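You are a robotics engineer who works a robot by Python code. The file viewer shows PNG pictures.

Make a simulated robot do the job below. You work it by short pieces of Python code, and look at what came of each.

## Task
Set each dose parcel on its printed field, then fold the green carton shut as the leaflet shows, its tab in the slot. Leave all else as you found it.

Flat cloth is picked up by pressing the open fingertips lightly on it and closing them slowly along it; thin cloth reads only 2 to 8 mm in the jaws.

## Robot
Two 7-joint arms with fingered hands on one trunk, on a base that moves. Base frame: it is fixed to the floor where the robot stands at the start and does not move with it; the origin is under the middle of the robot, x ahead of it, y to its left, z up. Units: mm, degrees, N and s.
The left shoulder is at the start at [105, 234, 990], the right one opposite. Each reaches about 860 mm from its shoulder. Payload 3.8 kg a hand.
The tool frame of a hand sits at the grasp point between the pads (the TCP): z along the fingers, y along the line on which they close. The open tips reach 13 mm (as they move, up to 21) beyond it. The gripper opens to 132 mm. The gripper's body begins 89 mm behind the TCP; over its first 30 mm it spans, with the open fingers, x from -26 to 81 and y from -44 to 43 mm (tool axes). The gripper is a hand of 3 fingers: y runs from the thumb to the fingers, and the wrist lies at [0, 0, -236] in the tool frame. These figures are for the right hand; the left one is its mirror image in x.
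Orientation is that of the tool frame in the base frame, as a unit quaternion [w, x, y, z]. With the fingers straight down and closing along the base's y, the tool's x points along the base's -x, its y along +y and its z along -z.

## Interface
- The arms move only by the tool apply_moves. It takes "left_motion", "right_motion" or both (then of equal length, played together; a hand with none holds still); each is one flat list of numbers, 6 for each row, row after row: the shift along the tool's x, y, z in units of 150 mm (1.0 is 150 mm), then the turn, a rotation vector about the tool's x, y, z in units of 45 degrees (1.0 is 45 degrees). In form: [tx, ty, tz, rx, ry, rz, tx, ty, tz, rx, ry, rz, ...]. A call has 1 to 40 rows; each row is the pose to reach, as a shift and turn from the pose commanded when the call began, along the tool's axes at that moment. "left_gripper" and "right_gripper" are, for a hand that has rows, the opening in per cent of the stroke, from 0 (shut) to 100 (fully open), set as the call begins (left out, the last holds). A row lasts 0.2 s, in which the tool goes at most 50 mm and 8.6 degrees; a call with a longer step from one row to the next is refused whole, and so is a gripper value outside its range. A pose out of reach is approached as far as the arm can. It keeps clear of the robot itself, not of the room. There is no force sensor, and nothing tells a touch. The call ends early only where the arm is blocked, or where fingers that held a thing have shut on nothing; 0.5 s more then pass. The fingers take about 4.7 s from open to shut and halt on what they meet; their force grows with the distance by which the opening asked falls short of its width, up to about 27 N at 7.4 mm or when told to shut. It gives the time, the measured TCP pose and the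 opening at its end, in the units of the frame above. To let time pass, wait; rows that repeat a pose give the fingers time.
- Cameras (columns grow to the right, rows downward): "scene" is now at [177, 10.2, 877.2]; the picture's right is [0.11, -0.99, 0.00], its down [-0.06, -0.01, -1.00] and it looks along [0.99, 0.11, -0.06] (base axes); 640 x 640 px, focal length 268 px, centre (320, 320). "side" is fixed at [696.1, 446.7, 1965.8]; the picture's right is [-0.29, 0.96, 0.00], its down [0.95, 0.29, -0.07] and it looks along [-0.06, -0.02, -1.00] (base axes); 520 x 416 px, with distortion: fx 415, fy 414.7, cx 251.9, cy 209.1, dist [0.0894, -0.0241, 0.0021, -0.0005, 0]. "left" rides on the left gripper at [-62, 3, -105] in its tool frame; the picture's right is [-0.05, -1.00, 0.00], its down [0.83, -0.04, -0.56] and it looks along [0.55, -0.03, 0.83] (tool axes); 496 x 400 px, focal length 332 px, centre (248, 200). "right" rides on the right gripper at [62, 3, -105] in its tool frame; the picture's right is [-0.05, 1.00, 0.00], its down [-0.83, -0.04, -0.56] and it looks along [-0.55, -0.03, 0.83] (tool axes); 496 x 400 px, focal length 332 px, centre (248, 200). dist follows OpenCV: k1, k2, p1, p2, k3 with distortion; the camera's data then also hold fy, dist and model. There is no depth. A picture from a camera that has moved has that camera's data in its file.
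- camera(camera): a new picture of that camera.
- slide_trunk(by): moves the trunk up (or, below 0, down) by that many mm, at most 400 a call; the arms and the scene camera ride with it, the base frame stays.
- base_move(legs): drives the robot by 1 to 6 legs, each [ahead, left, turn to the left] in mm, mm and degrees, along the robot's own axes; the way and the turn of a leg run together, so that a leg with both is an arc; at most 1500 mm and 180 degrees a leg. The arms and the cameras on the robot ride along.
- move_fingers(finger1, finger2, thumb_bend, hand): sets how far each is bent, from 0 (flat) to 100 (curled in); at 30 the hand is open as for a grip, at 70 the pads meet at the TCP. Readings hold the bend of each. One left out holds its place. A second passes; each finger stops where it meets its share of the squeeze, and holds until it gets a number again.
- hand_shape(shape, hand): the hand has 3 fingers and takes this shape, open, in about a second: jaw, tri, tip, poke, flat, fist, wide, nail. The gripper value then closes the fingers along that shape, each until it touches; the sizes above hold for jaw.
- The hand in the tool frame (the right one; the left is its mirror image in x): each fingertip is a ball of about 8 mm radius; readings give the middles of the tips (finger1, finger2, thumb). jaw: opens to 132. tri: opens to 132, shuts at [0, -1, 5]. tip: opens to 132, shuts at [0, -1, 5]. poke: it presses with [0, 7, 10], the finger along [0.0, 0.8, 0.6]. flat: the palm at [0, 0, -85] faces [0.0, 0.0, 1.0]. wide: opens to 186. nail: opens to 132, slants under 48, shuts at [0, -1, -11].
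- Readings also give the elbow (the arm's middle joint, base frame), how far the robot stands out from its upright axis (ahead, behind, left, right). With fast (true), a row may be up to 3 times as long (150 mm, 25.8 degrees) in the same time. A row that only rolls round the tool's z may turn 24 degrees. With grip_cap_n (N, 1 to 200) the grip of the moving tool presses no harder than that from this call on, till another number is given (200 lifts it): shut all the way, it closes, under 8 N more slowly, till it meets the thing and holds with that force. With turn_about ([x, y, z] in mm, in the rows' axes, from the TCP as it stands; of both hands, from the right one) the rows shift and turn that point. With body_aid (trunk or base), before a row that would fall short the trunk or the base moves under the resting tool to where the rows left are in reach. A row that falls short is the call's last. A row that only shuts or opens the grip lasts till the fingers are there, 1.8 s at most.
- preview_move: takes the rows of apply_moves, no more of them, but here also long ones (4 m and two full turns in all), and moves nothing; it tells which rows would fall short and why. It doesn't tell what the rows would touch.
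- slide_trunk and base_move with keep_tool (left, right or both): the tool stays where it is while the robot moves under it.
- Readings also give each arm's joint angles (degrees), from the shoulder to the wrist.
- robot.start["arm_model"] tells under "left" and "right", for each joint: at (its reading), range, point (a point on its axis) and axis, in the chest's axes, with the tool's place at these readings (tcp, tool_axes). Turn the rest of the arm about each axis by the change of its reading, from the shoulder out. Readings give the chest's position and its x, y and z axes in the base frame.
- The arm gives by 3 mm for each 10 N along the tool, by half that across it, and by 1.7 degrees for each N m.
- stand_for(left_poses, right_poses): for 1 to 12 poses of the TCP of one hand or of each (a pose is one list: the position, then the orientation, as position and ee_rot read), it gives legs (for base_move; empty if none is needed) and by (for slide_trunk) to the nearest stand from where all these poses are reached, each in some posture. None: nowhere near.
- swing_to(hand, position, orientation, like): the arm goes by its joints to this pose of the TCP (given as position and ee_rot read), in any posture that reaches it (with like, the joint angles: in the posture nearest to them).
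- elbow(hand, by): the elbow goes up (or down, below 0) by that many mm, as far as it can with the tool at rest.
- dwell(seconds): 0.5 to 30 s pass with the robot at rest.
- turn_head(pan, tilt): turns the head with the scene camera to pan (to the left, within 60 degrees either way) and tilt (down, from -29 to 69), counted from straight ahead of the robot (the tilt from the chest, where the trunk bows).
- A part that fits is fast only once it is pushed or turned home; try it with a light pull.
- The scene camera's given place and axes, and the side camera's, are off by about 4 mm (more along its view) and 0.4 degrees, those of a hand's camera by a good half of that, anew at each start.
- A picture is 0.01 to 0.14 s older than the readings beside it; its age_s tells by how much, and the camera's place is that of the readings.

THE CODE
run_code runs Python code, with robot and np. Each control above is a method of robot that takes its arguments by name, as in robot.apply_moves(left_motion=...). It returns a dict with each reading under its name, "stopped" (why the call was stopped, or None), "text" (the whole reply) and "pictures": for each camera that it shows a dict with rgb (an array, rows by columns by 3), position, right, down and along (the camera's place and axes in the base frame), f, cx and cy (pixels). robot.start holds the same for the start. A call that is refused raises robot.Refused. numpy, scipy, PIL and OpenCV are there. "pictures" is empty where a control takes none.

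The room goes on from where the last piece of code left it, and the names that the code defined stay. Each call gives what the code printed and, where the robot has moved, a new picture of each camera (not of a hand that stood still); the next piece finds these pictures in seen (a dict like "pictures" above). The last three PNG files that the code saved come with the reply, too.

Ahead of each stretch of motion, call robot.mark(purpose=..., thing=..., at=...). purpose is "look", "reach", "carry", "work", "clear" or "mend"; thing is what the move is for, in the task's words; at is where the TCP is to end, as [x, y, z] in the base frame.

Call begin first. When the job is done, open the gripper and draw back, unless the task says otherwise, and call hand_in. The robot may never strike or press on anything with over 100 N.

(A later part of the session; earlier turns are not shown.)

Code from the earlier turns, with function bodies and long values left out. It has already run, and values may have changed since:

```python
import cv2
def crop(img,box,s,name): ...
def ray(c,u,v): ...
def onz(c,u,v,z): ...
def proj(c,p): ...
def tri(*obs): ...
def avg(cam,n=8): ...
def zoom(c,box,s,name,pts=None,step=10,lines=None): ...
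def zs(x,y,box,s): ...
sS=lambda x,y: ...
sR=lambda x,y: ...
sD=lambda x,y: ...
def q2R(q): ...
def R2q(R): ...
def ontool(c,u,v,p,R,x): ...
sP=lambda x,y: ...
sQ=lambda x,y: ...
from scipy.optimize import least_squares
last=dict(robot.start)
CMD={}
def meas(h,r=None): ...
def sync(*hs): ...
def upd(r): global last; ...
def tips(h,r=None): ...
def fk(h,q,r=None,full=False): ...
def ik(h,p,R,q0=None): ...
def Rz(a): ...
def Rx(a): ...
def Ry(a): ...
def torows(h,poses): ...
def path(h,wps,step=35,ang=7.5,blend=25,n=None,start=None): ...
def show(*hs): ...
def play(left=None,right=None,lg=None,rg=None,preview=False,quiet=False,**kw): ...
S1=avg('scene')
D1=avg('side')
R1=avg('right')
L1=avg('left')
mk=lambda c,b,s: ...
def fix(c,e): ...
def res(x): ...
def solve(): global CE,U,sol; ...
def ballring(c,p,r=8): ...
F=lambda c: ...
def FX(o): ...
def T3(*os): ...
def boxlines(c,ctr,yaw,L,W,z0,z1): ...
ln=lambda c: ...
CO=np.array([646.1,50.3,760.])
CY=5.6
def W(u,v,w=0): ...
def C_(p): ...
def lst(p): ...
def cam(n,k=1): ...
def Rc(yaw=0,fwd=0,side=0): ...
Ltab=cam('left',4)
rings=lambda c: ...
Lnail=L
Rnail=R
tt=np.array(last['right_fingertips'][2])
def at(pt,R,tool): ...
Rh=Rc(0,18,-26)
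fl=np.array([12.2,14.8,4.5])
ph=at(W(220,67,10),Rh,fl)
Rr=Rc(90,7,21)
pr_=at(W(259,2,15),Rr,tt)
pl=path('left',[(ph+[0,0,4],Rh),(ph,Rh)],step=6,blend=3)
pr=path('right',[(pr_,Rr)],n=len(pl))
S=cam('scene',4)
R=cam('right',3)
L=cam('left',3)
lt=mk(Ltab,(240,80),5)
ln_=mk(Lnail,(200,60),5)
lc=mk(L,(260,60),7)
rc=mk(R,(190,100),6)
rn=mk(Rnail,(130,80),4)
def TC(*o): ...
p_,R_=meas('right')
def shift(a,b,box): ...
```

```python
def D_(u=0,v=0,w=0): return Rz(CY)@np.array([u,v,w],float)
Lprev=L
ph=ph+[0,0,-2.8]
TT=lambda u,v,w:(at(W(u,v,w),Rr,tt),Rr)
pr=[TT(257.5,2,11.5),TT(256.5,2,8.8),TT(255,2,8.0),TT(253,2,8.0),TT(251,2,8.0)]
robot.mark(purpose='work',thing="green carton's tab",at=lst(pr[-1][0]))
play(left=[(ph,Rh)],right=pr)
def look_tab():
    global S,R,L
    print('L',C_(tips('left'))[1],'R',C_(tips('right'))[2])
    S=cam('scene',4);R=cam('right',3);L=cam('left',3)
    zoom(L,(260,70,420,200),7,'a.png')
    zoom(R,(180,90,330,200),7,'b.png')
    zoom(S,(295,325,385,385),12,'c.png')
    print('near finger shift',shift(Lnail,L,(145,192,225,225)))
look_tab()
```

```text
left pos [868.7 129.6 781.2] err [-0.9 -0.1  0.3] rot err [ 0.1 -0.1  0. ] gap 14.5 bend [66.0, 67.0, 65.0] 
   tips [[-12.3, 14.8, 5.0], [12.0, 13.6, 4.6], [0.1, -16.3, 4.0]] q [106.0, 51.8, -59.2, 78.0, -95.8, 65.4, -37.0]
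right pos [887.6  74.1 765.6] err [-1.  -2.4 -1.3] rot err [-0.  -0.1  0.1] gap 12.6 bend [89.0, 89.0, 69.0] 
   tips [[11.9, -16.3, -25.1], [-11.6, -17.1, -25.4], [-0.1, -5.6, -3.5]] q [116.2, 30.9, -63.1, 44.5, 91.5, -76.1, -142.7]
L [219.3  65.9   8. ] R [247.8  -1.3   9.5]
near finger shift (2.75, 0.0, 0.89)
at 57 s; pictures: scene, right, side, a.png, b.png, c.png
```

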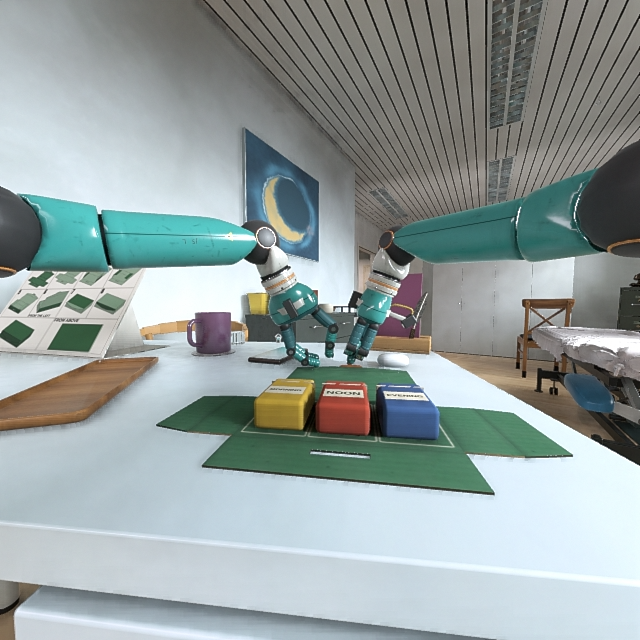

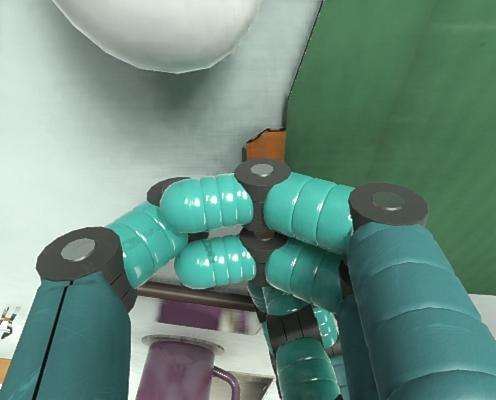

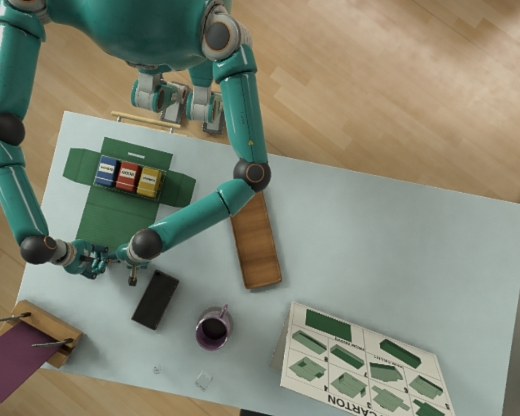

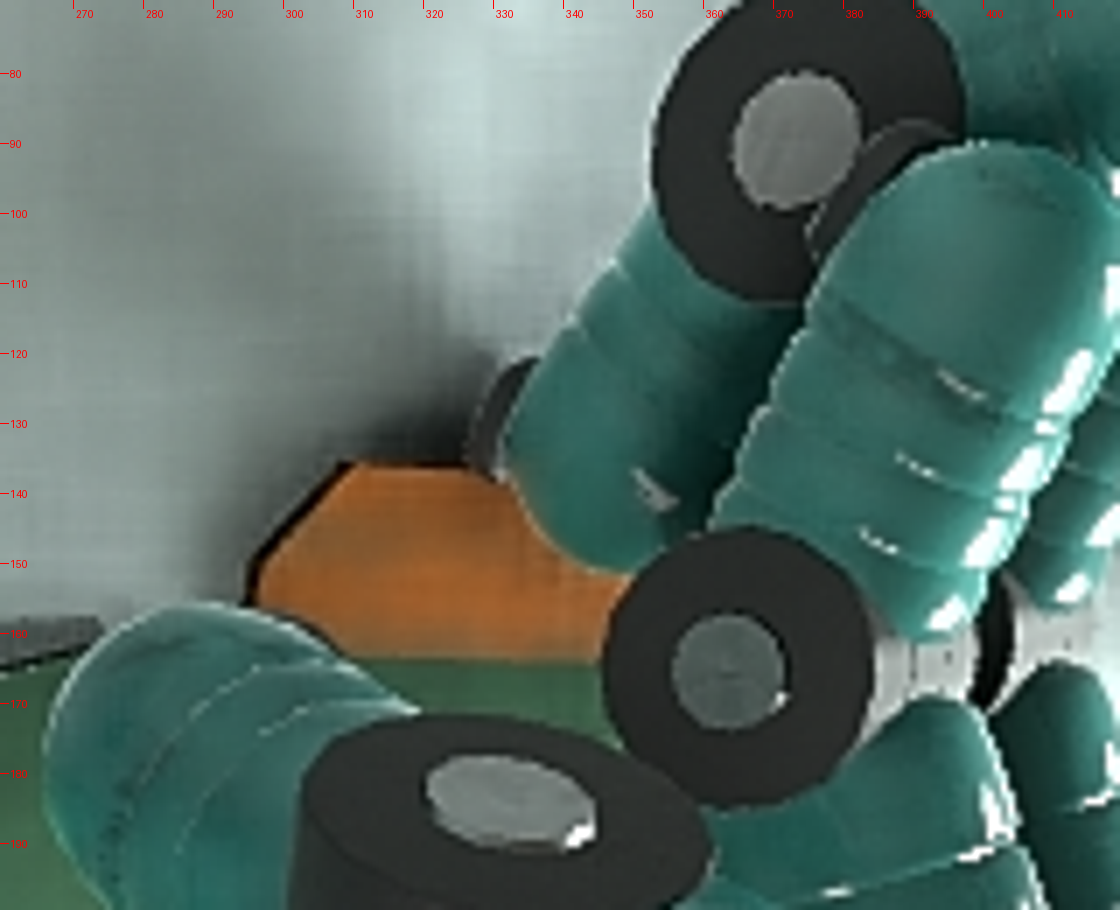

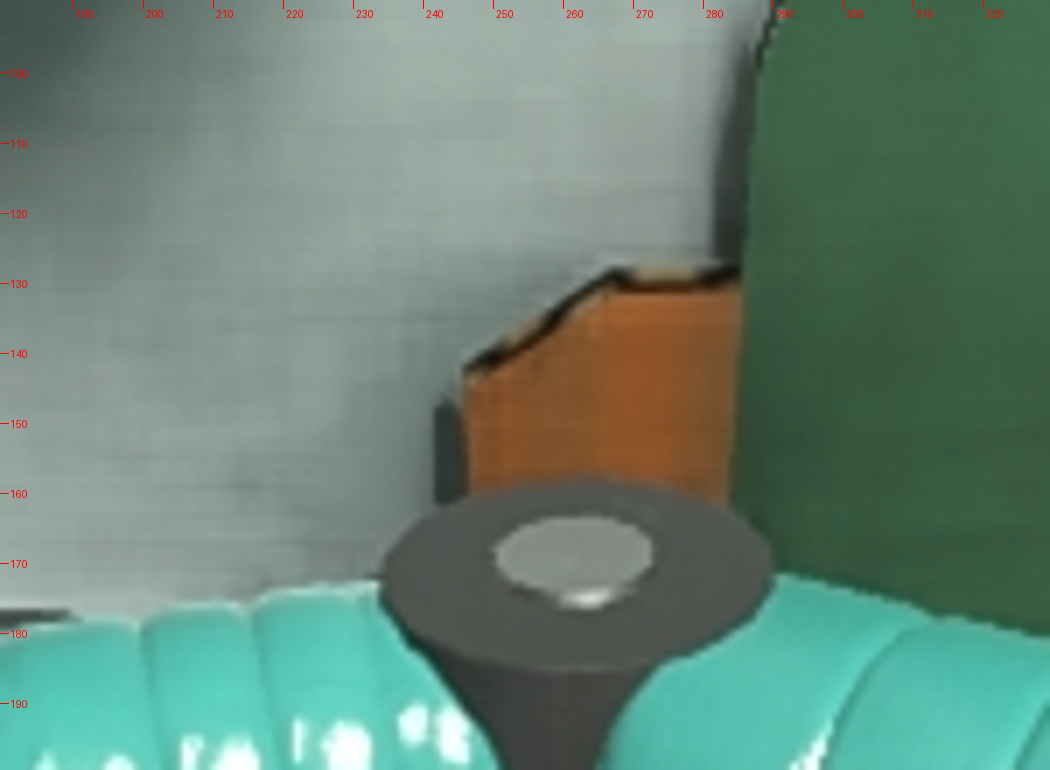

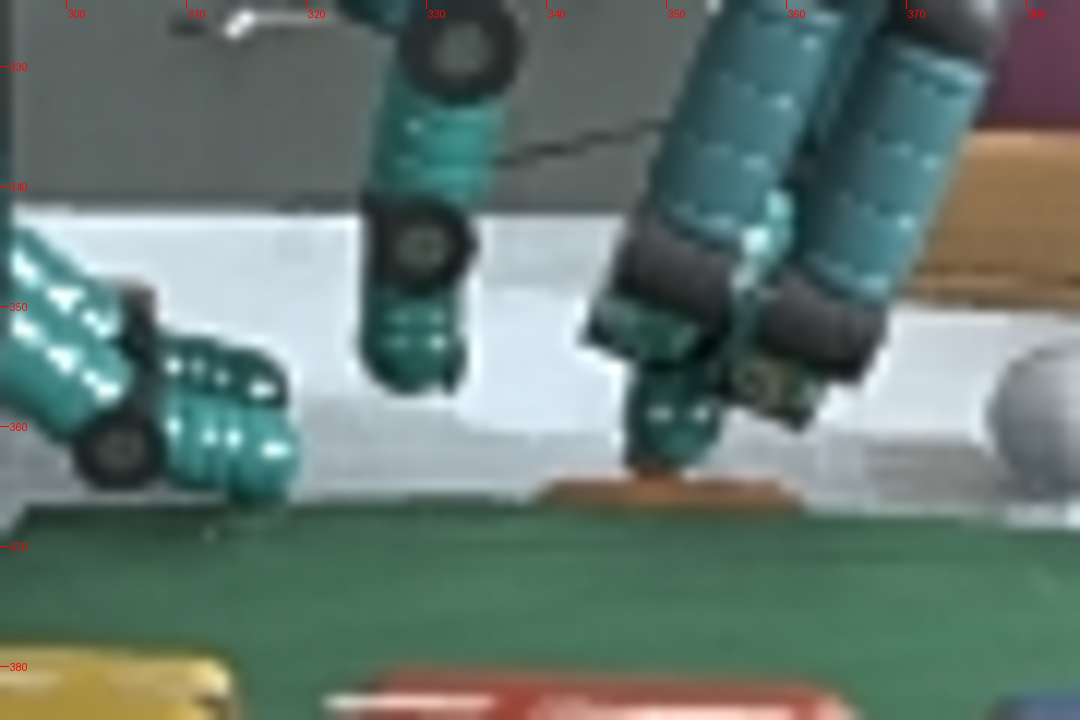

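```python
CO[2]=759.3
ST=dict(x=646.1,y=50.3,z=759.3,yaw=5.6,wl=0,fl=0,wr=0,fr=0,front=0,back=0,lid=0,lip=0,tab=0)
def panels(s,off=1.0):
    """corner lists of all panels in the base frame; off=+1 inner face, -1 outer face, 0 middle"""
    o=np.array([s['x'],s['y'],s['z']+1]);Q=Rz(s['yaw']);out={}
    out['base']=[(-52.3,-101.3,off),(51.7,-101.3,off),(51.7,101.3,off),(-52.3,101.3,off)]
    def chain(p0,d,a,items):
        p=np.array(p0,float);d=np.array(d,float);a=np.array(a,float);th=0;up=np.array([0,0,1.])
        for n,Ln,polys in items:
            th+=np.radians(s[n]);e=d*np.cos(th)+up*np.sin(th);nn=-d*np.sin(th)+up*np.cos(th)
            for i,poly in enumerate(polys): out[n+('' if i==0 else '_slot')]=[p+e*l+a*w+nn*off for l,w in poly]
            p=p+e*Ln
    rect=lambda l,w,l0=0:[(l0,-w),(l,-w),(l,w),(l0,w)]
    flap=[(0,-50.1),(39.5,-42.2),(39.5,42.2),(0,50.1)]
    chain((0,101.3,0),(0,1,0),(1,0,0),[('wl',45.5,[rect(45.5,50.1)]),('fl',39.5,[flap])])
    chain((0,-101.3,0),(0,-1,0),(1,0,0),[('wr',45.5,[rect(45.5,50.1)]),('fr',39.5,[flap])])
    chain((-52.3,0,0),(-1,0,0),(0,1,0),[('front',46.2,[rect(46.2,101.5),rect(19.5,24.3,13.4)])])
    chain((51.7,0,0),(1,0,0),(0,1,0),[('back',48.4,[rect(48.4,101.3)]),('lid',105.7,[rect(105.7,101.3)]),
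        ('lip',31.2,[[(0,-101.3),(14.5,-101.3),(31.2,-34),(31.2,34),(14.5,101.3),(0,101.3)]]),('tab',13,[[(0,-22),(6.5,-22),(13,-15.8),(13,15.8),(6.5,22),(0,22)]])])
    return {k:np.array(v,float)@Q.T+o for k,v in out.items()}
def wire(c,s=None,keys=None,off=1):
    P_=panels(s or ST,off); out=[]
    for k,v in P_.items():
        if keys and k not in keys: continue
        v=np.r_[v,v[:1]]
        for a,b in zip(v,v[1:]):
            q=a+(b-a)*np.linspace(0,1,8)[:,None]; cc=F(c); q=q[(q-cc['position'])@cc['along']>20]
            if len(q)>1: out.append(proj(cc,q))
    return out
from scipy.ndimage import map_coordinates
def fitpose(cs,keys,free=('x','y','yaw'),rng=(14,6,3,2),s=None):
    s=dict(s or ST)
    def samples(s):
        P_=panels(s,0); A=[];B=[]
        for k in keys:
            v=np.r_[P_[k],P_[k][:1]]
            for a,b in zip(v,v[1:]):
                n=int(round(np.linalg.norm(b-a),3)/5)+1
                for t_ in (np.arange(n)+.5)/n: A.append(a+(b-a)*t_);B.append((b-a)/np.linalg.norm(b-a))
        return np.array(A),np.array(B)
    for rg in rng:
        A,B=samples(s); M=[]
        for c in cs:
            cc=F(c);im=c['rgb'].astype(float);p=proj(cc,A);d=proj(cc,A+B)-p;d/=np.linalg.norm(d,axis=1)[:,None]+1e-9;n=np.c_[-d[:,1],d[:,0]]
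            ts=np.arange(-rg-4,rg+4.01,.25);idx=[];tg=[]
            for i in range(len(A)):
                q=p[i]+ts[:,None]*n[i]
                if (A[i]-cc['position'])@cc['along']<30 or q.min()<0 or q[:,0].max()>im.shape[1]-1 or q[:,1].max()>im.shape[0]-1: continue
                v=np.array([map_coordinates(im[...,k],[q[:,1],q[:,0]],order=1) for k in range(3)]).T
                g_=np.abs(v[4:,0]-v[:-4,0])[14:-14]; j=int(g_.argmax())+16; a,b=v[j-16],v[j+16]
                if a[0]>b[0]: a,b=b,a
                if g_.max()>20 and a[1]>a[0]+12 and a[1]>a[2]+12 and (a[1]-a[2])>0.42*(a[1]-a[0]) and b.min()>a[0]+45 and np.ptp(b)<35:
                    idx.append(i);tg.append(p[i]+ts[j]*n[i])
            if idx: M.append((cc,np.array(idx),np.array(tg),n[idx]))
        def f(x):
            A,_=samples({**s,**dict(zip(free,x))}); return np.concatenate([((proj(cc,A[i])-t_)*n).sum(1) for cc,i,t_,n in M])
        so=least_squares(f,[s[k] for k in free],loss='soft_l1',f_scale=0.7); s.update(zip(free,map(float,so.x)))
    print({k:round(s[k],2) for k in free},'n',[len(m[1]) for m in M],'rms',round(so.fun.std(),2)); return s
allk=['wl','fl','wr','fr','front','back','lid','lip']
for cs in([S1],[D1],[L1,R1]): fitpose(cs,allk)
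D=cam('side',4)
s0={**ST,'x':640,'y':60,'yaw':3}
for cs in([S],[D],[S,D,L,R]): s1=fitpose(cs,allk,s=s0)
zoom(L,(260,70,420,200),7,'a.png',lines=wire(L,s1))
zoom(R,(180,90,330,200),7,'b.png',lines=wire(R,s1))
zoom(S,(150,330,580,500),3,'c.png',lines=wire(S,s1),step=20)
```

```text
{'x': 645.82, 'y': 50.15, 'yaw': 5.57} n [293] rms 1.02
{'x': 646.26, 'y': 49.6, 'yaw': 5.52} n [222] rms 0.31
{'x': 645.96, 'y': 50.28, 'yaw': 5.77} n [98, 143] rms 0.64
{'x': 638.62, 'y': 58.96, 'yaw': 3.02} n [227] rms 1.01
{'x': 638.06, 'y': 58.58, 'yaw': 2.9} n [206] rms 0.37
{'x': 638.61, 'y': 58.77, 'yaw': 3.01} n [226, 208, 8] rms 0.8
at 57 s; pictures: a.png, b.png, c.png
```

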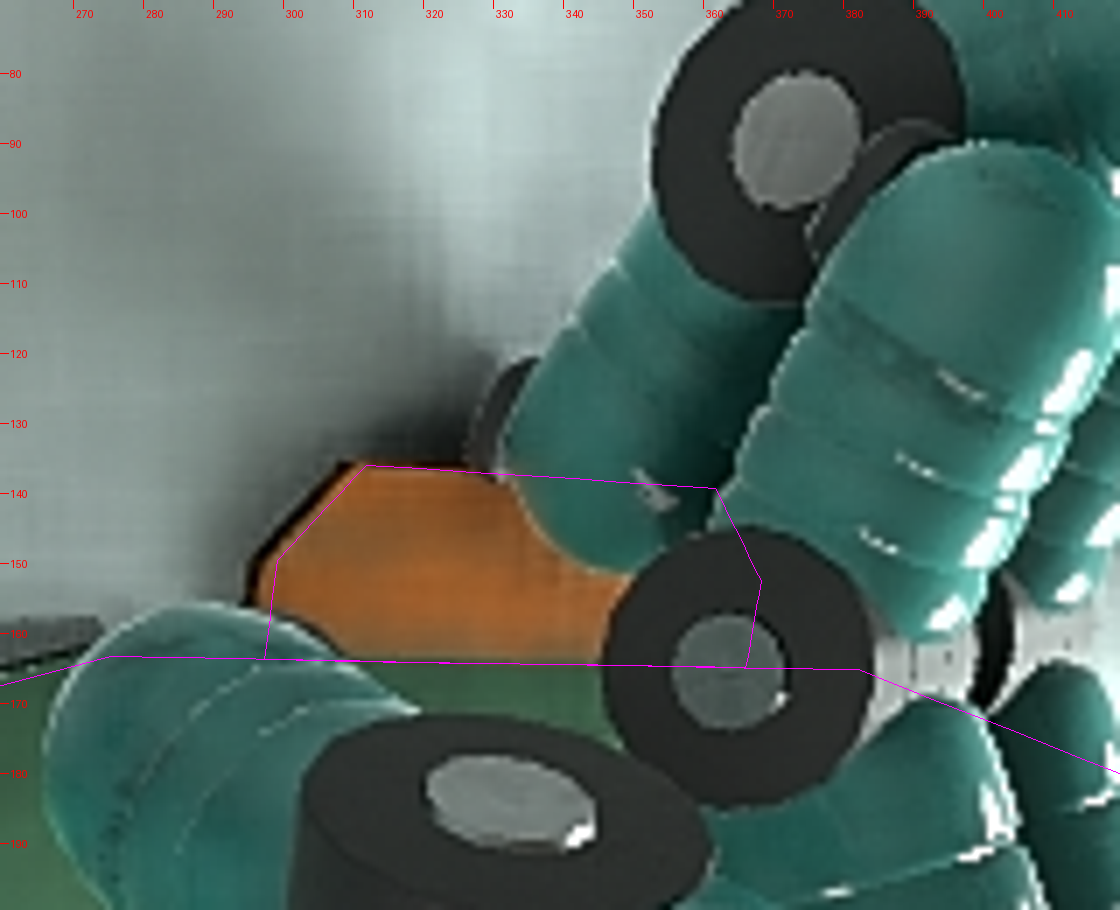

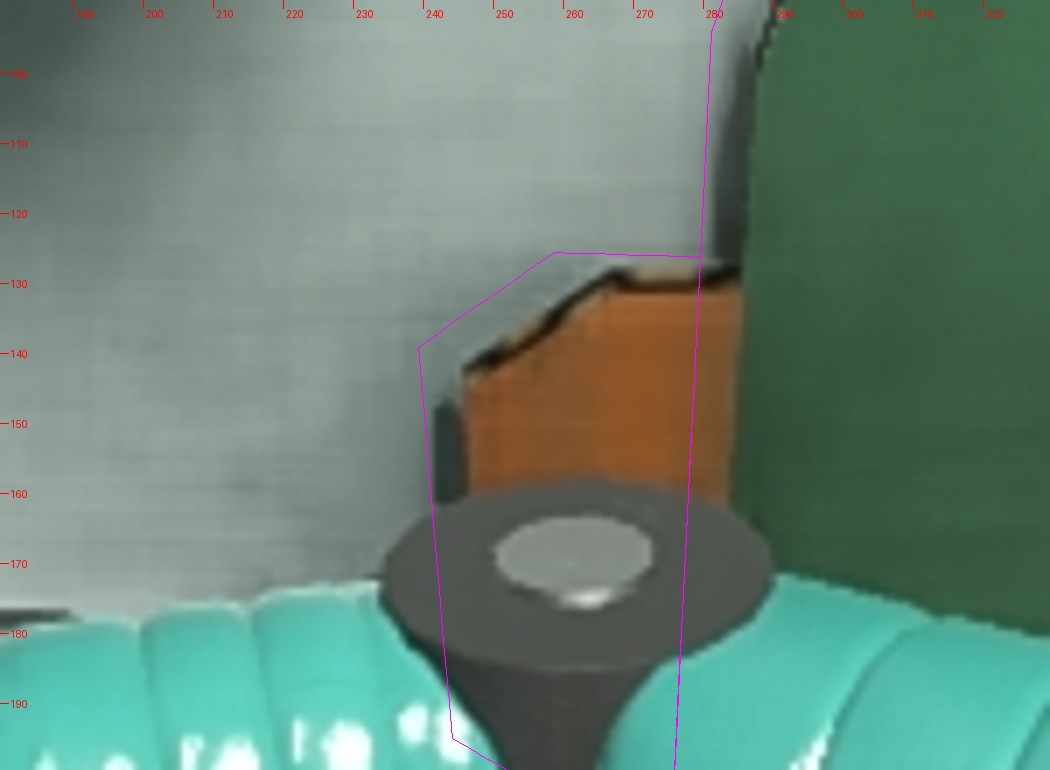

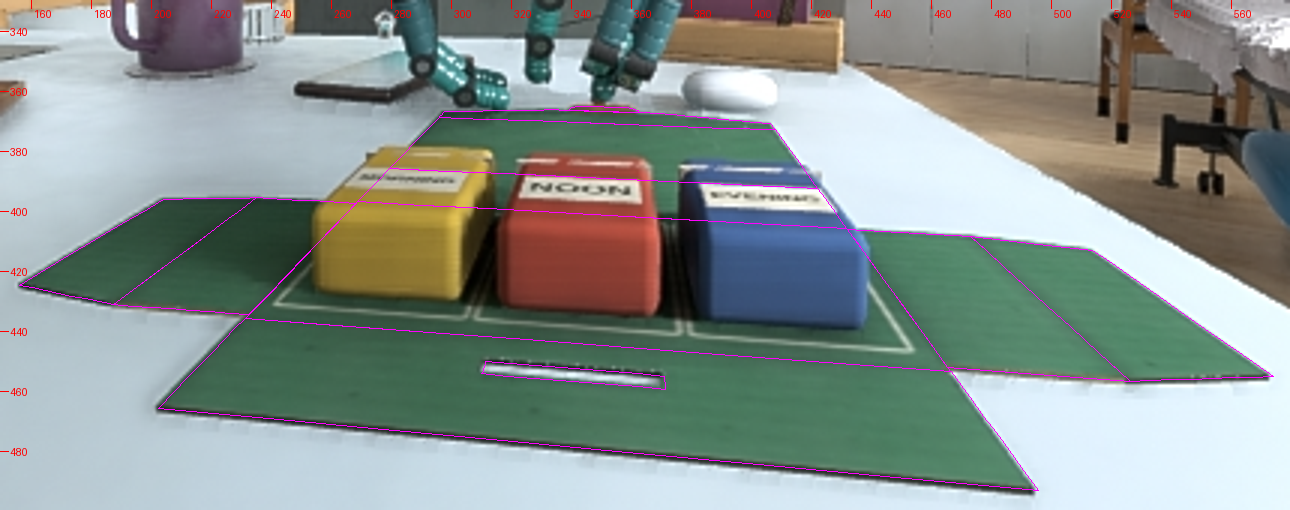

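```python
ST.update(s1)
CO[2]=760.0   # keep the frame of the running stroke
ph=ph+[0,0,-3.5]
pr=[TT(251,2,8),TT(250.3,2,8.3),TT(248.6,2,10.8),TT(247.7,2,13.2),TT(246.8,2,15.6),TT(245.5,2,17.8)]
robot.mark(purpose='work',thing="green carton's tab",at=lst(pr[-1][0]))
play(left=[(ph,Rh)],right=pr)
look_tab()
D=cam('side',3); s1=fitpose([S,D],allk[:-1])
```

```text
left pos [866.7 128.  782.4] err [-2.9 -1.7  5. ] rot err [-0.2 -0.2 -0.1] gap 14.3 bend [66.0, 67.0, 65.0] 
   tips [[-12.3, 14.8, 5.0], [11.5, 14.1, 5.1], [0.1, -16.3, 4.0]] q [106.0, 51.9, -59.2, 78.3, -95.8, 65.3, -36.9]
right pos [882.9  74.5 776.5] err [-0.2 -1.5 -0.2] rot err [ 0.1  0.  -0.1] gap 13.4 bend [89.0, 89.0, 69.0] 
   tips [[11.9, -16.3, -25.1], [-11.6, -17.1, -25.4], [-0.5, -6.7, 0.0]] q [117.4, 32.6, -65.3, 47.1, 93.7, -75.9, -141.0]
L [217.8  64.8   8.6] R [244.7   1.1  17.4]
near finger shift (1.75, 0.0, 0.91)
{'x': 636.15, 'y': 63.08, 'yaw': 1.78} n [188, 204] rms 0.76
at 59 s; pictures: scene, right, side, a.png, b.png, c.png
```

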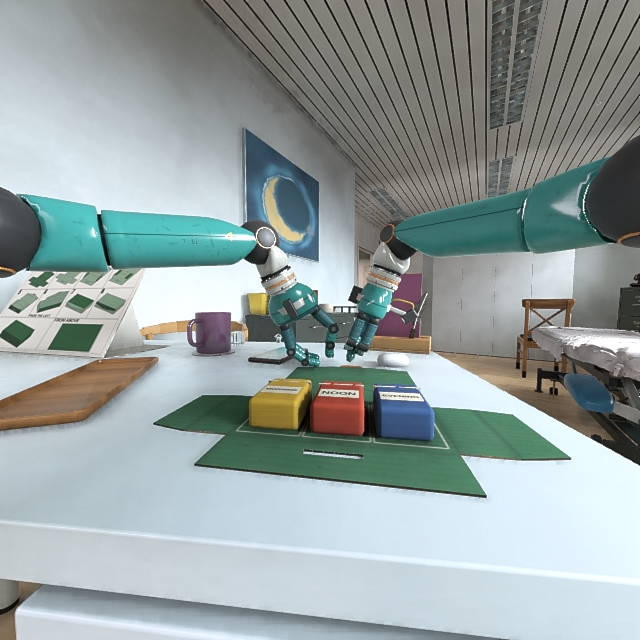

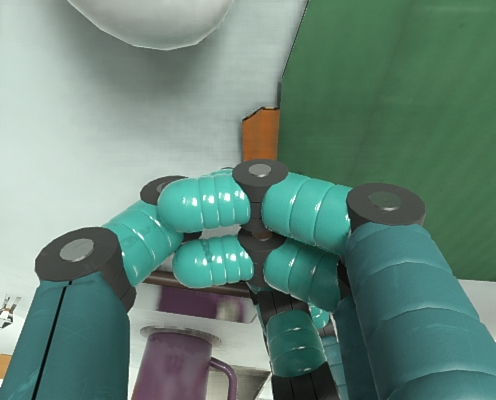

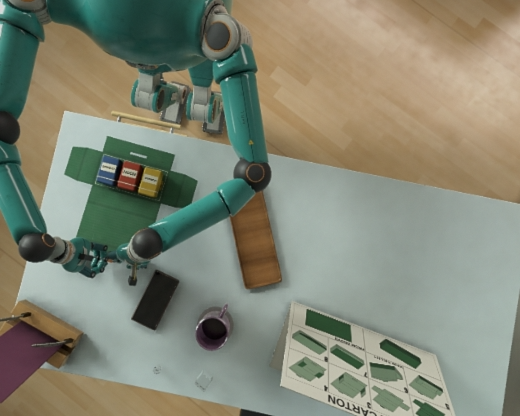

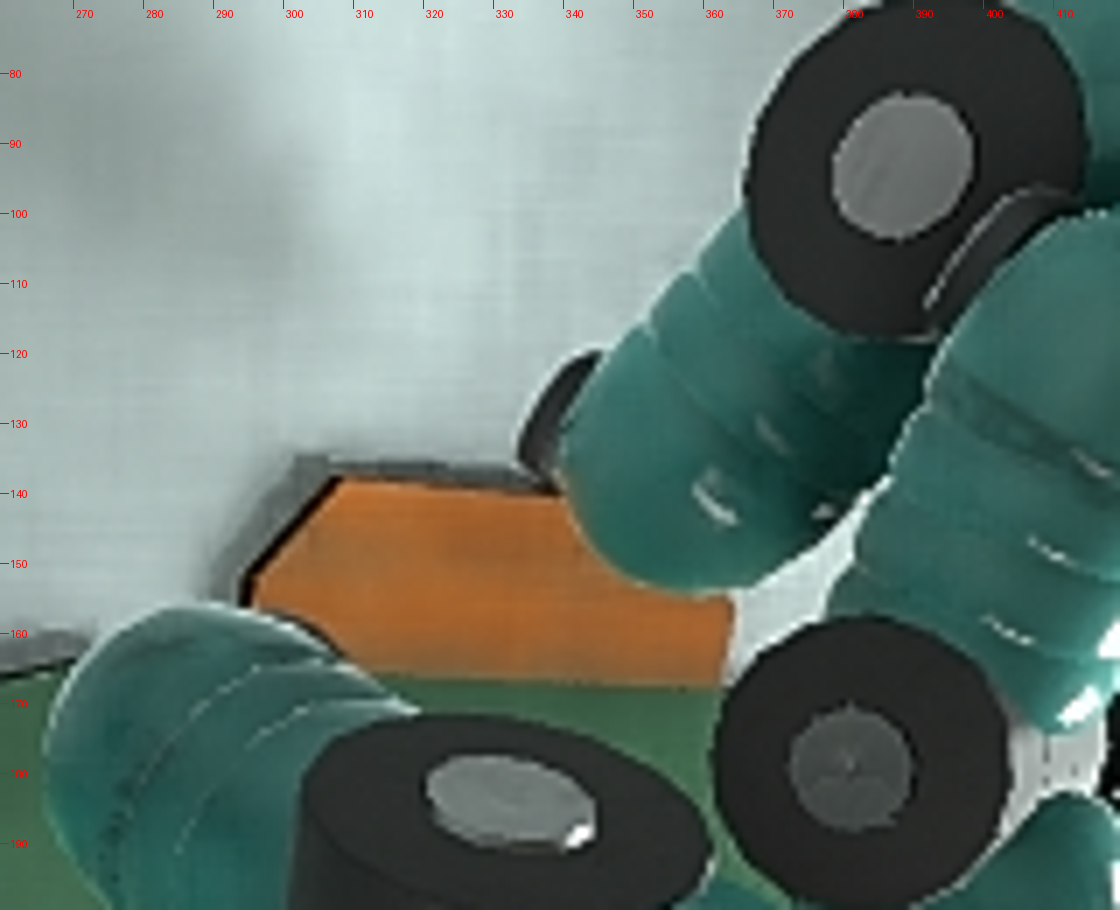

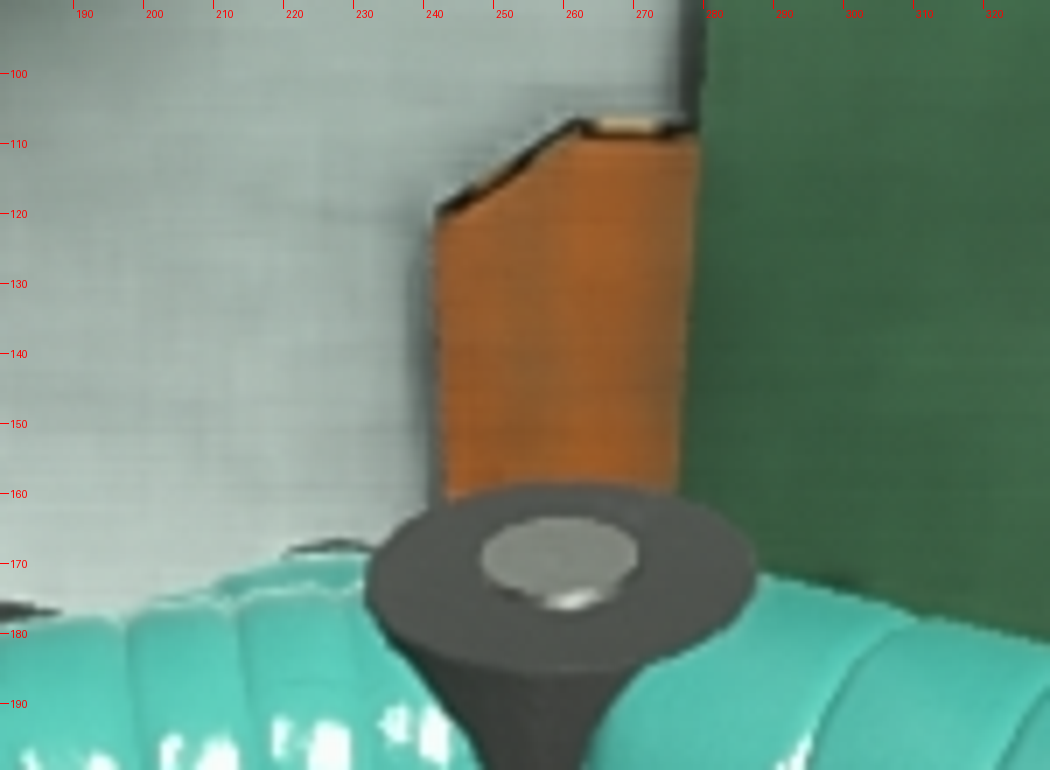

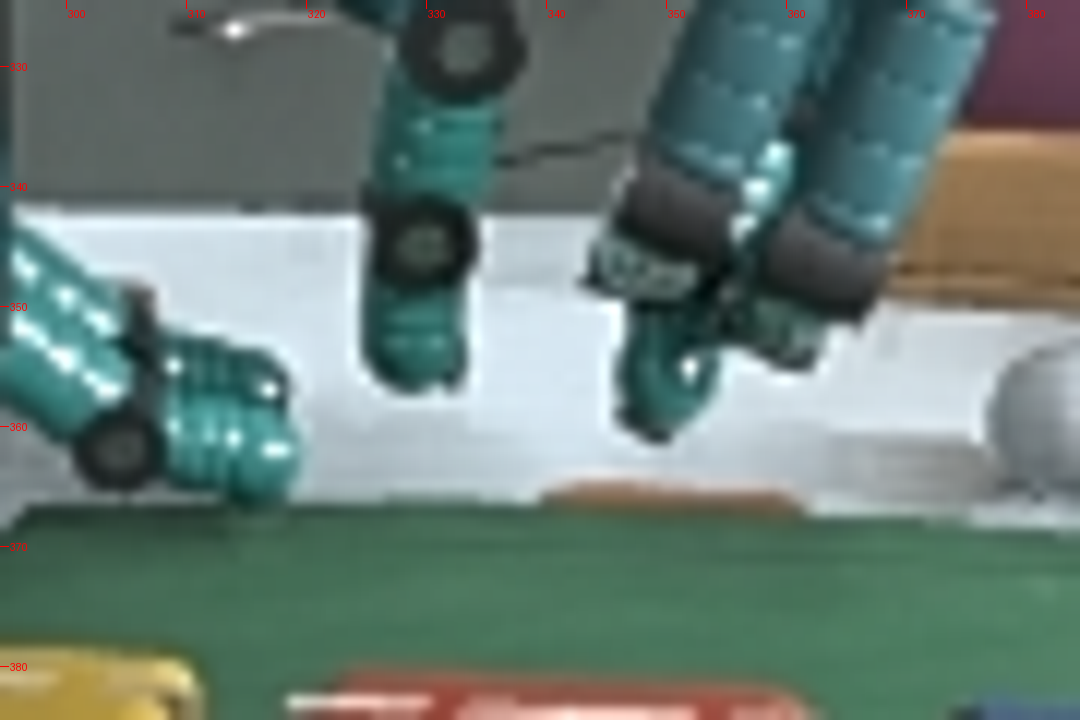

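```python
def setframe(s):
    global CY
    ST.update(s); CO[:]=[s['x'],s['y'],s['z']]; CY=s['yaw']
setframe(s1)
def press(R,d):
    """command offset that gives a straight-down force, d mm deep"""
    a=-R[:,2]; v=np.array([0,0,1.])+a[2]*a; return -d*v/v[2]
p0,R0h=CMD['left']
Rh=Rc(0,0,-35); fl=np.array([0,14.8,4.7])
ph=at(W(208,48,9.8),Rh,fl)
pl=[(p0-press(R0h,6),R0h)]+path('left',[(p0+[-2,-2,13],R0h),(ph+[0,0,5],Rh),(ph,Rh)],step=12,ang=6,blend=3,start=(p0-press(R0h,6),R0h))+[(ph+press(Rh,2.5),Rh),(ph+press(Rh,5),Rh)]
Rr=Rc(90,5,21)
pr=path('right',[TT(256,7,16)],n=len(pl))
play(left=pl,right=pr,preview=True)
robot.mark(purpose='mend',thing="green carton's tab",at=lst(pr[-1][0]))
play(left=pl,right=pr)
print(C_(tips('left')),C_(tips('right')))
S=cam('scene',4);R=cam('right',3);L=cam('left',3);D=cam('side',3); s1=fitpose([S,D],allk[:-1])
zoom(L,(240,0,440,140),6,'a.png',lines=wire(L,s1))
zoom(R,(180,90,330,200),7,'b.png',lines=wire(R,s1))
```

```text
every row is in reach
left fingertips at the last pose, as now bent (base frame): [[853.0, 116.0, 764.0], [829.0, 115.0, 764.0], [842.0, 91.0, 782.0]]
right fingertips at the last pose, as now bent (base frame): [[899.0, 56.0, 795.0], [899.0, 78.0, 803.0], [891.0, 76.0, 775.0]]
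left pos [841.1 107.2 778.9] err [-1.8  0.5  2.5] rot err [-0.2 -0.1  0.2] gap 15.3 bend [67.0, 67.0, 65.0] 
   tips [[-12.2, 13.1, 5.0], [12.0, 13.3, 3.8], [0.1, -16.3, 4.0]] q [106.3, 44.1, -53.7, 58.5, -76.0, 78.8, -59.1]
right pos [884.9  77.2 775. ] err [ 0.2 -1.   0.6] rot err [-0.2  0.1 -0.2] gap 13.4 bend [89.0, 89.0, 69.0] 
   tips [[11.9, -16.3, -25.1], [-11.6, -17.1, -25.4], [-0.5, -6.7, 0.0]] q [118.0, 30.9, -65.3, 44.0, 93.8, -76.7, -138.8]
[[218.4  45.6   8. ]
 [194.2  46.4   8.8]
 [206.2  22.1  25.7]] [[263.1 -14.2  36.2]
 [263.9   7.6  44.8]
 [255.7   6.6  16.4]]
{'x': 636.01, 'y': 63.09, 'yaw': 1.78} n [188, 238] rms 0.73
at 62 s; pictures: scene, right, left, side, a.png, b.png
```

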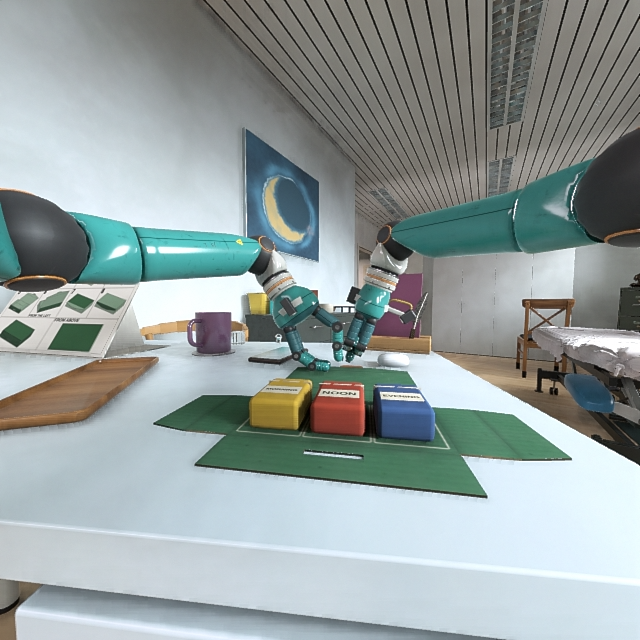

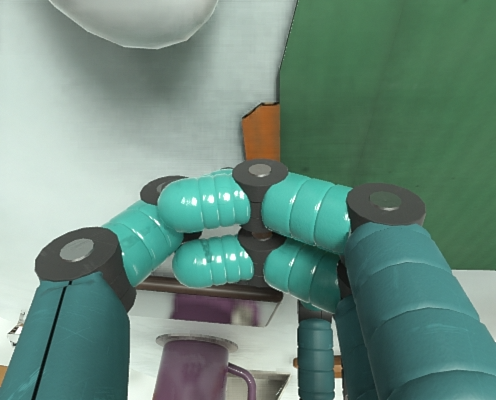

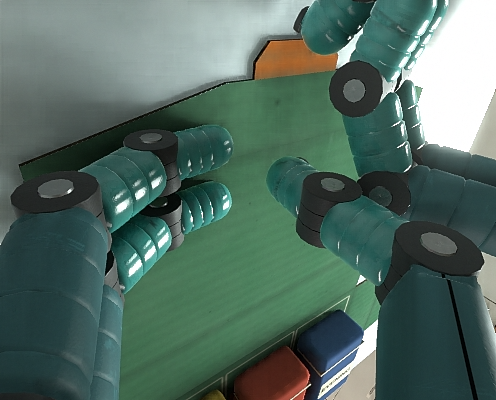

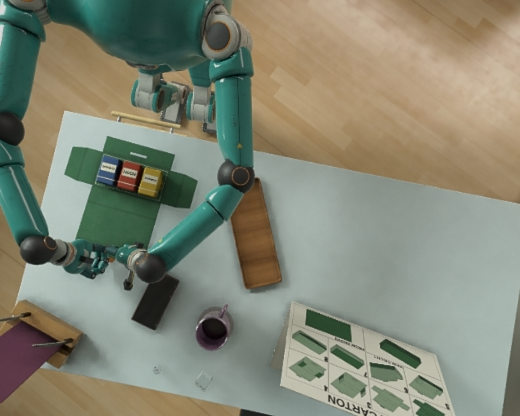

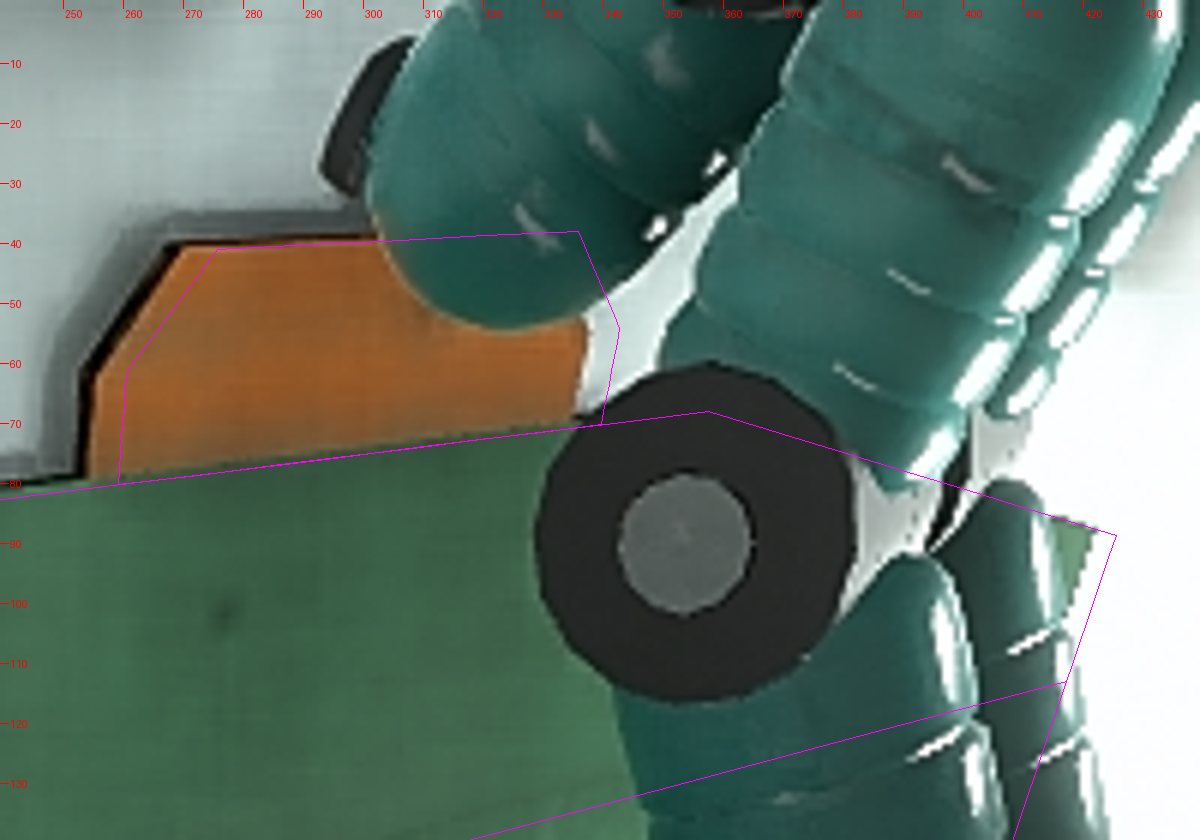

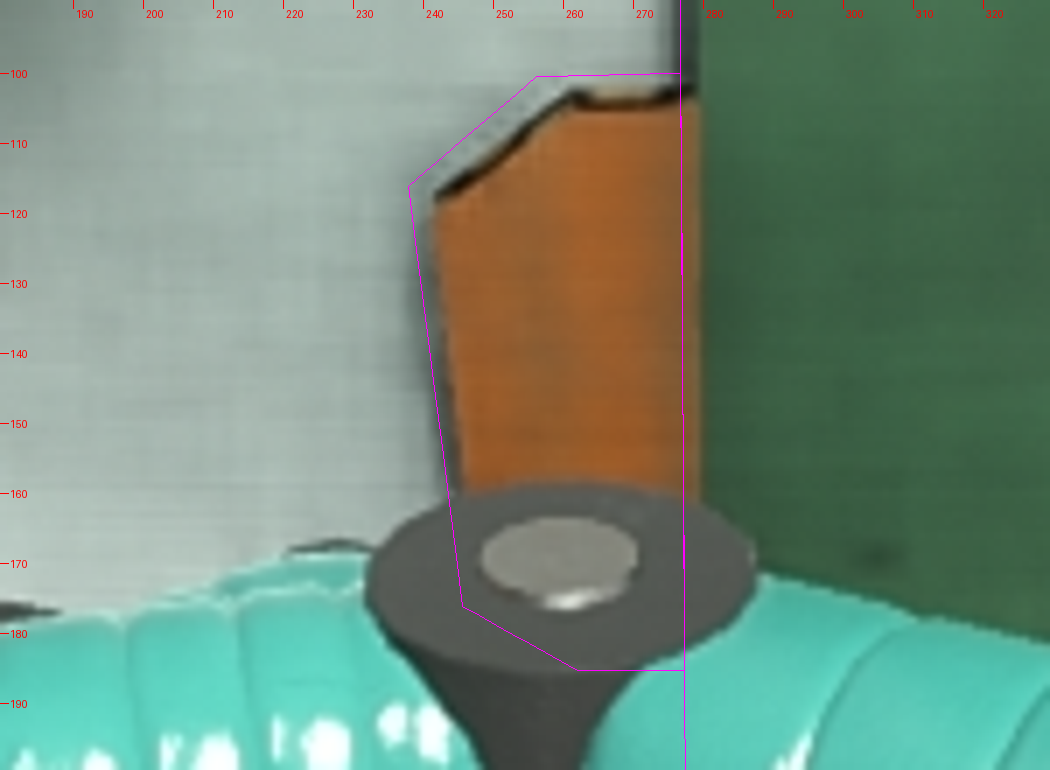

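```python
arc=lambda th,r=10:TT(239+r*np.cos(np.radians(th)),6,10.9+r*np.sin(np.radians(th)))
pr=[TT(256.5,6,12.5),TT(256,6,10),TT(254,6,9.7),TT(251.5,6,9.7),TT(249.2,6,9.9)]+[arc(a) for a in(5,16,28,40,50)]
robot.mark(purpose='work',thing="green carton's tab",at=lst(pr[-1][0]))
play(left=[(ph+press(Rh,7.5),Rh)],right=pr)
def look_tab():
    global S,R,L,D,s1
    print('L',C_(tips('left'))[0],'R',C_(tips('right'))[2])
    S=cam('scene',4);R=cam('right',3);L=cam('left',3);D=cam('side',3); s1=fitpose([S,D],allk[:-1])
    zoom(L,(240,0,400,130),6,'a.png')
    zoom(R,(180,70,330,190),6,'b.png')
    zoom(S,(305,325,385,385),12,'c.png')
look_tab()
```

```text
left pos [840.9 105.7 779.5] err [-2.  -0.3  5.6] rot err [-0.3 -0.1  0.1] gap 14.1 bend [66.0, 66.0, 65.0] 
   tips [[-11.6, 14.3, 4.8], [12.9, 13.8, 5.7], [0.1, -16.3, 4.0]] q [106.3, 44.0, -53.7, 58.6, -75.9, 78.7, -59.0]
right pos [872.8  74.1 776.8] err [-1.3 -2.7 -0.2] rot err [-0.2  0.1 -0.2] gap 12.4 bend [89.0, 89.0, 70.0] 
   tips [[12.2, -15.6, -25.9], [-12.3, -15.2, -25.3], [0.6, -2.5, -4.3]] q [117.0, 33.5, -65.1, 50.4, 93.0, -76.7, -135.0]
L [217.6  45.1   8. ] R [239.    1.5  21.5]
{'x': 631.81, 'y': 69.09, 'yaw': -0.27} n [189, 228] rms 0.72
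at 64 s; pictures: scene, right, side, a.png, b.png, c.png
```

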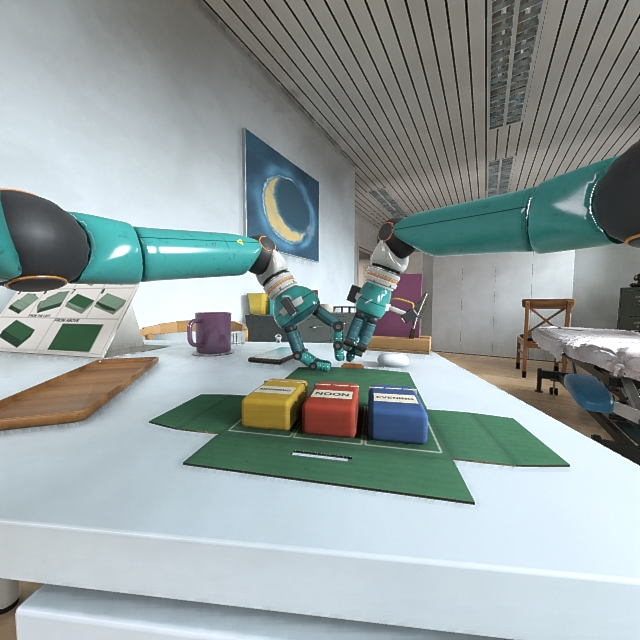

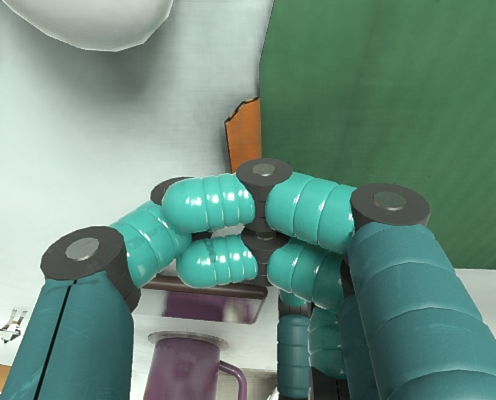

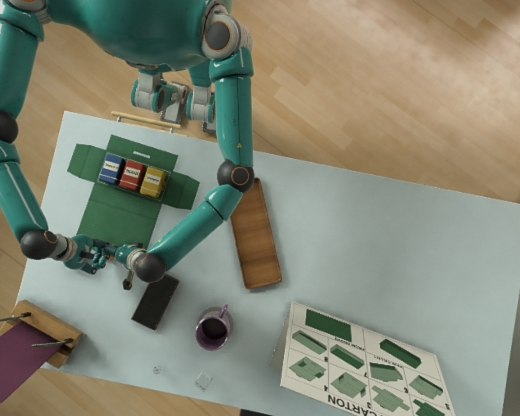

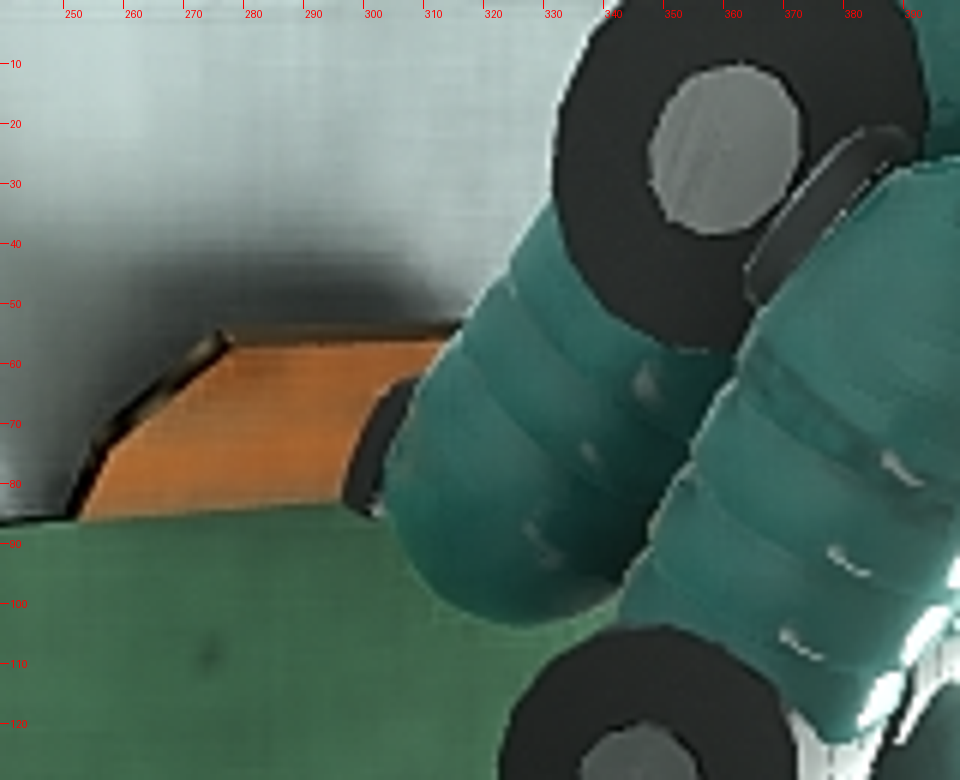

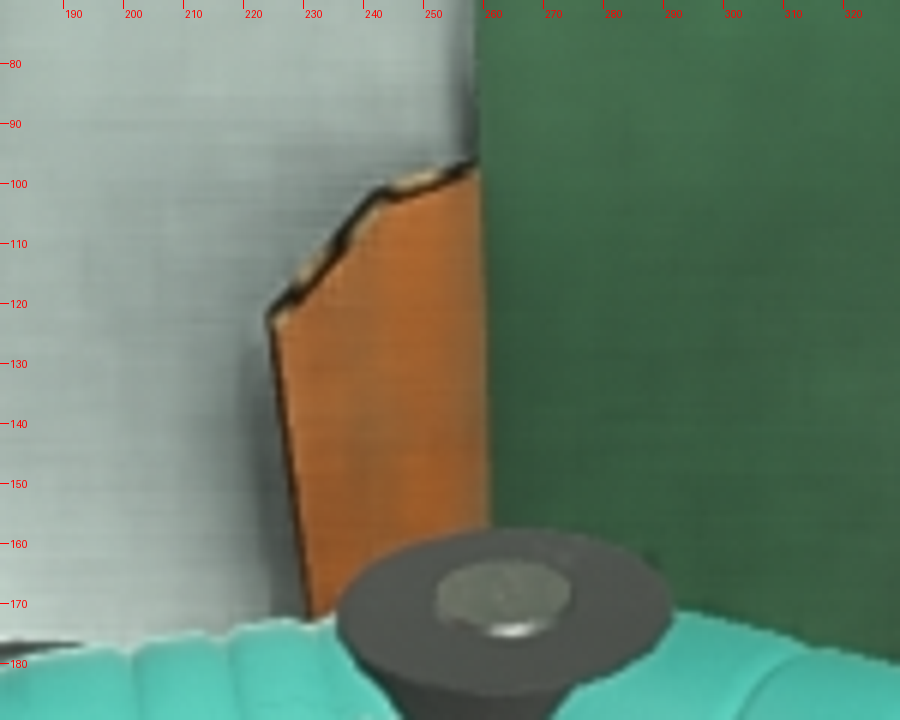

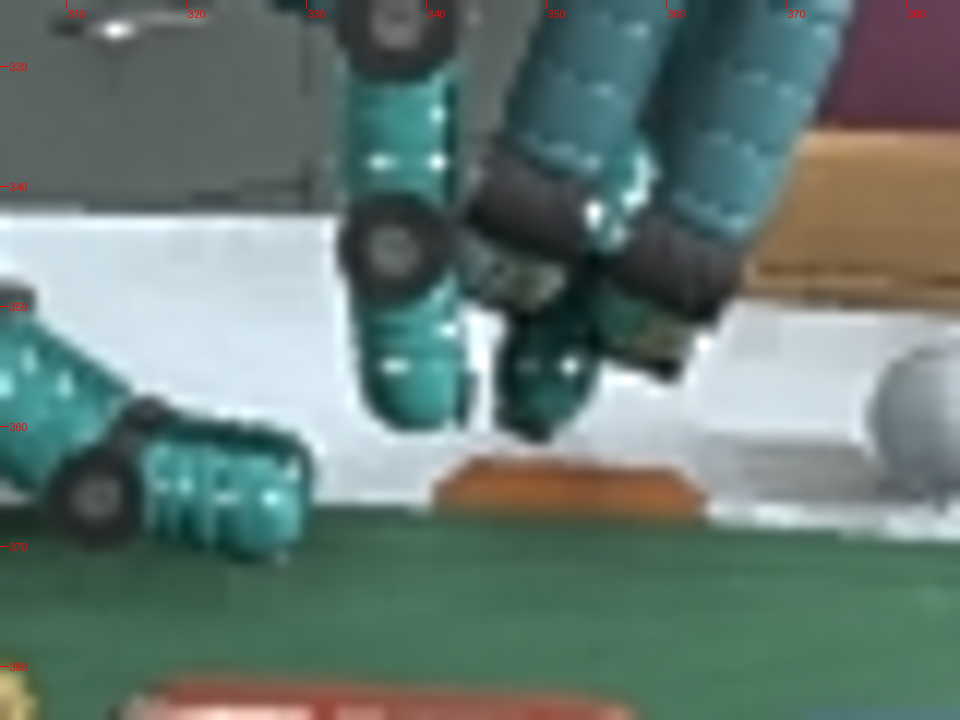

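```python
setframe(s1)
def fittab(sets):
    """sets: list of (cam, [(corner index, off, (u,v))]); each camera gets its own small shift"""
    def f(x):
        r=[]
        for i,(c,os) in enumerate(sets):
            sh=np.r_[x[1+2*i:3+2*i],0]
            for k,off,uv in os: r+=list(proj(F(c),panels({**ST,'tab':x[0]},off)['tab'][k]+D_(*sh))[0]-uv)
        return r
    so=least_squares(f,[45]+[0,0]*len(sets)); print('tab',so.x,'rms',so.fun.std()); return so.x
x=fittab([(L,[(3,1,zs(232,346,(240,0),6)),(5,1,zs(82,521,(240,0),6))]),(R,[(2,1,zs(273,328,(180,70),6)),(0,1,zs(478,172,(180,70),6))])])
ST['tab']=x[0]
print(C_(tips('right')), C_(CMD['right'][0]+Rr@tt))
p_,R_=meas('right')
for n,(x,y),xx in [('nail end out',(343,500),-3),('nail end in',(372,519),-3),('dip',(740,148),-10),('ball',(515,495),0)]:
    q=ontool(F(L),*zs(x,y,(240,0),6),p_,R_,xx); print(n,q,C_(p_+R_@q))
```

```text
tab [27.1  1.   1.4 -0.4  2.3] rms 0.604434598581661
[[255.  -14.5  38.5]
 [253.9   8.6  46.6]
 [243.2   4.   21.5]] [249.4   8.8  18.6]
nail end out [-3.   0.5  6.4] [240.8  11.2  12.6]
nail end in [-3.   1.1  4.2] [240.1  10.4  14.5]
dip [-10.  -22.9 -13.4] [262.5  10.7  35.4]
ball [ 0.  -1.8 -3.2] [242.5   5.   20.7]
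at 64 s; pictures: none, as the robot has not moved
```

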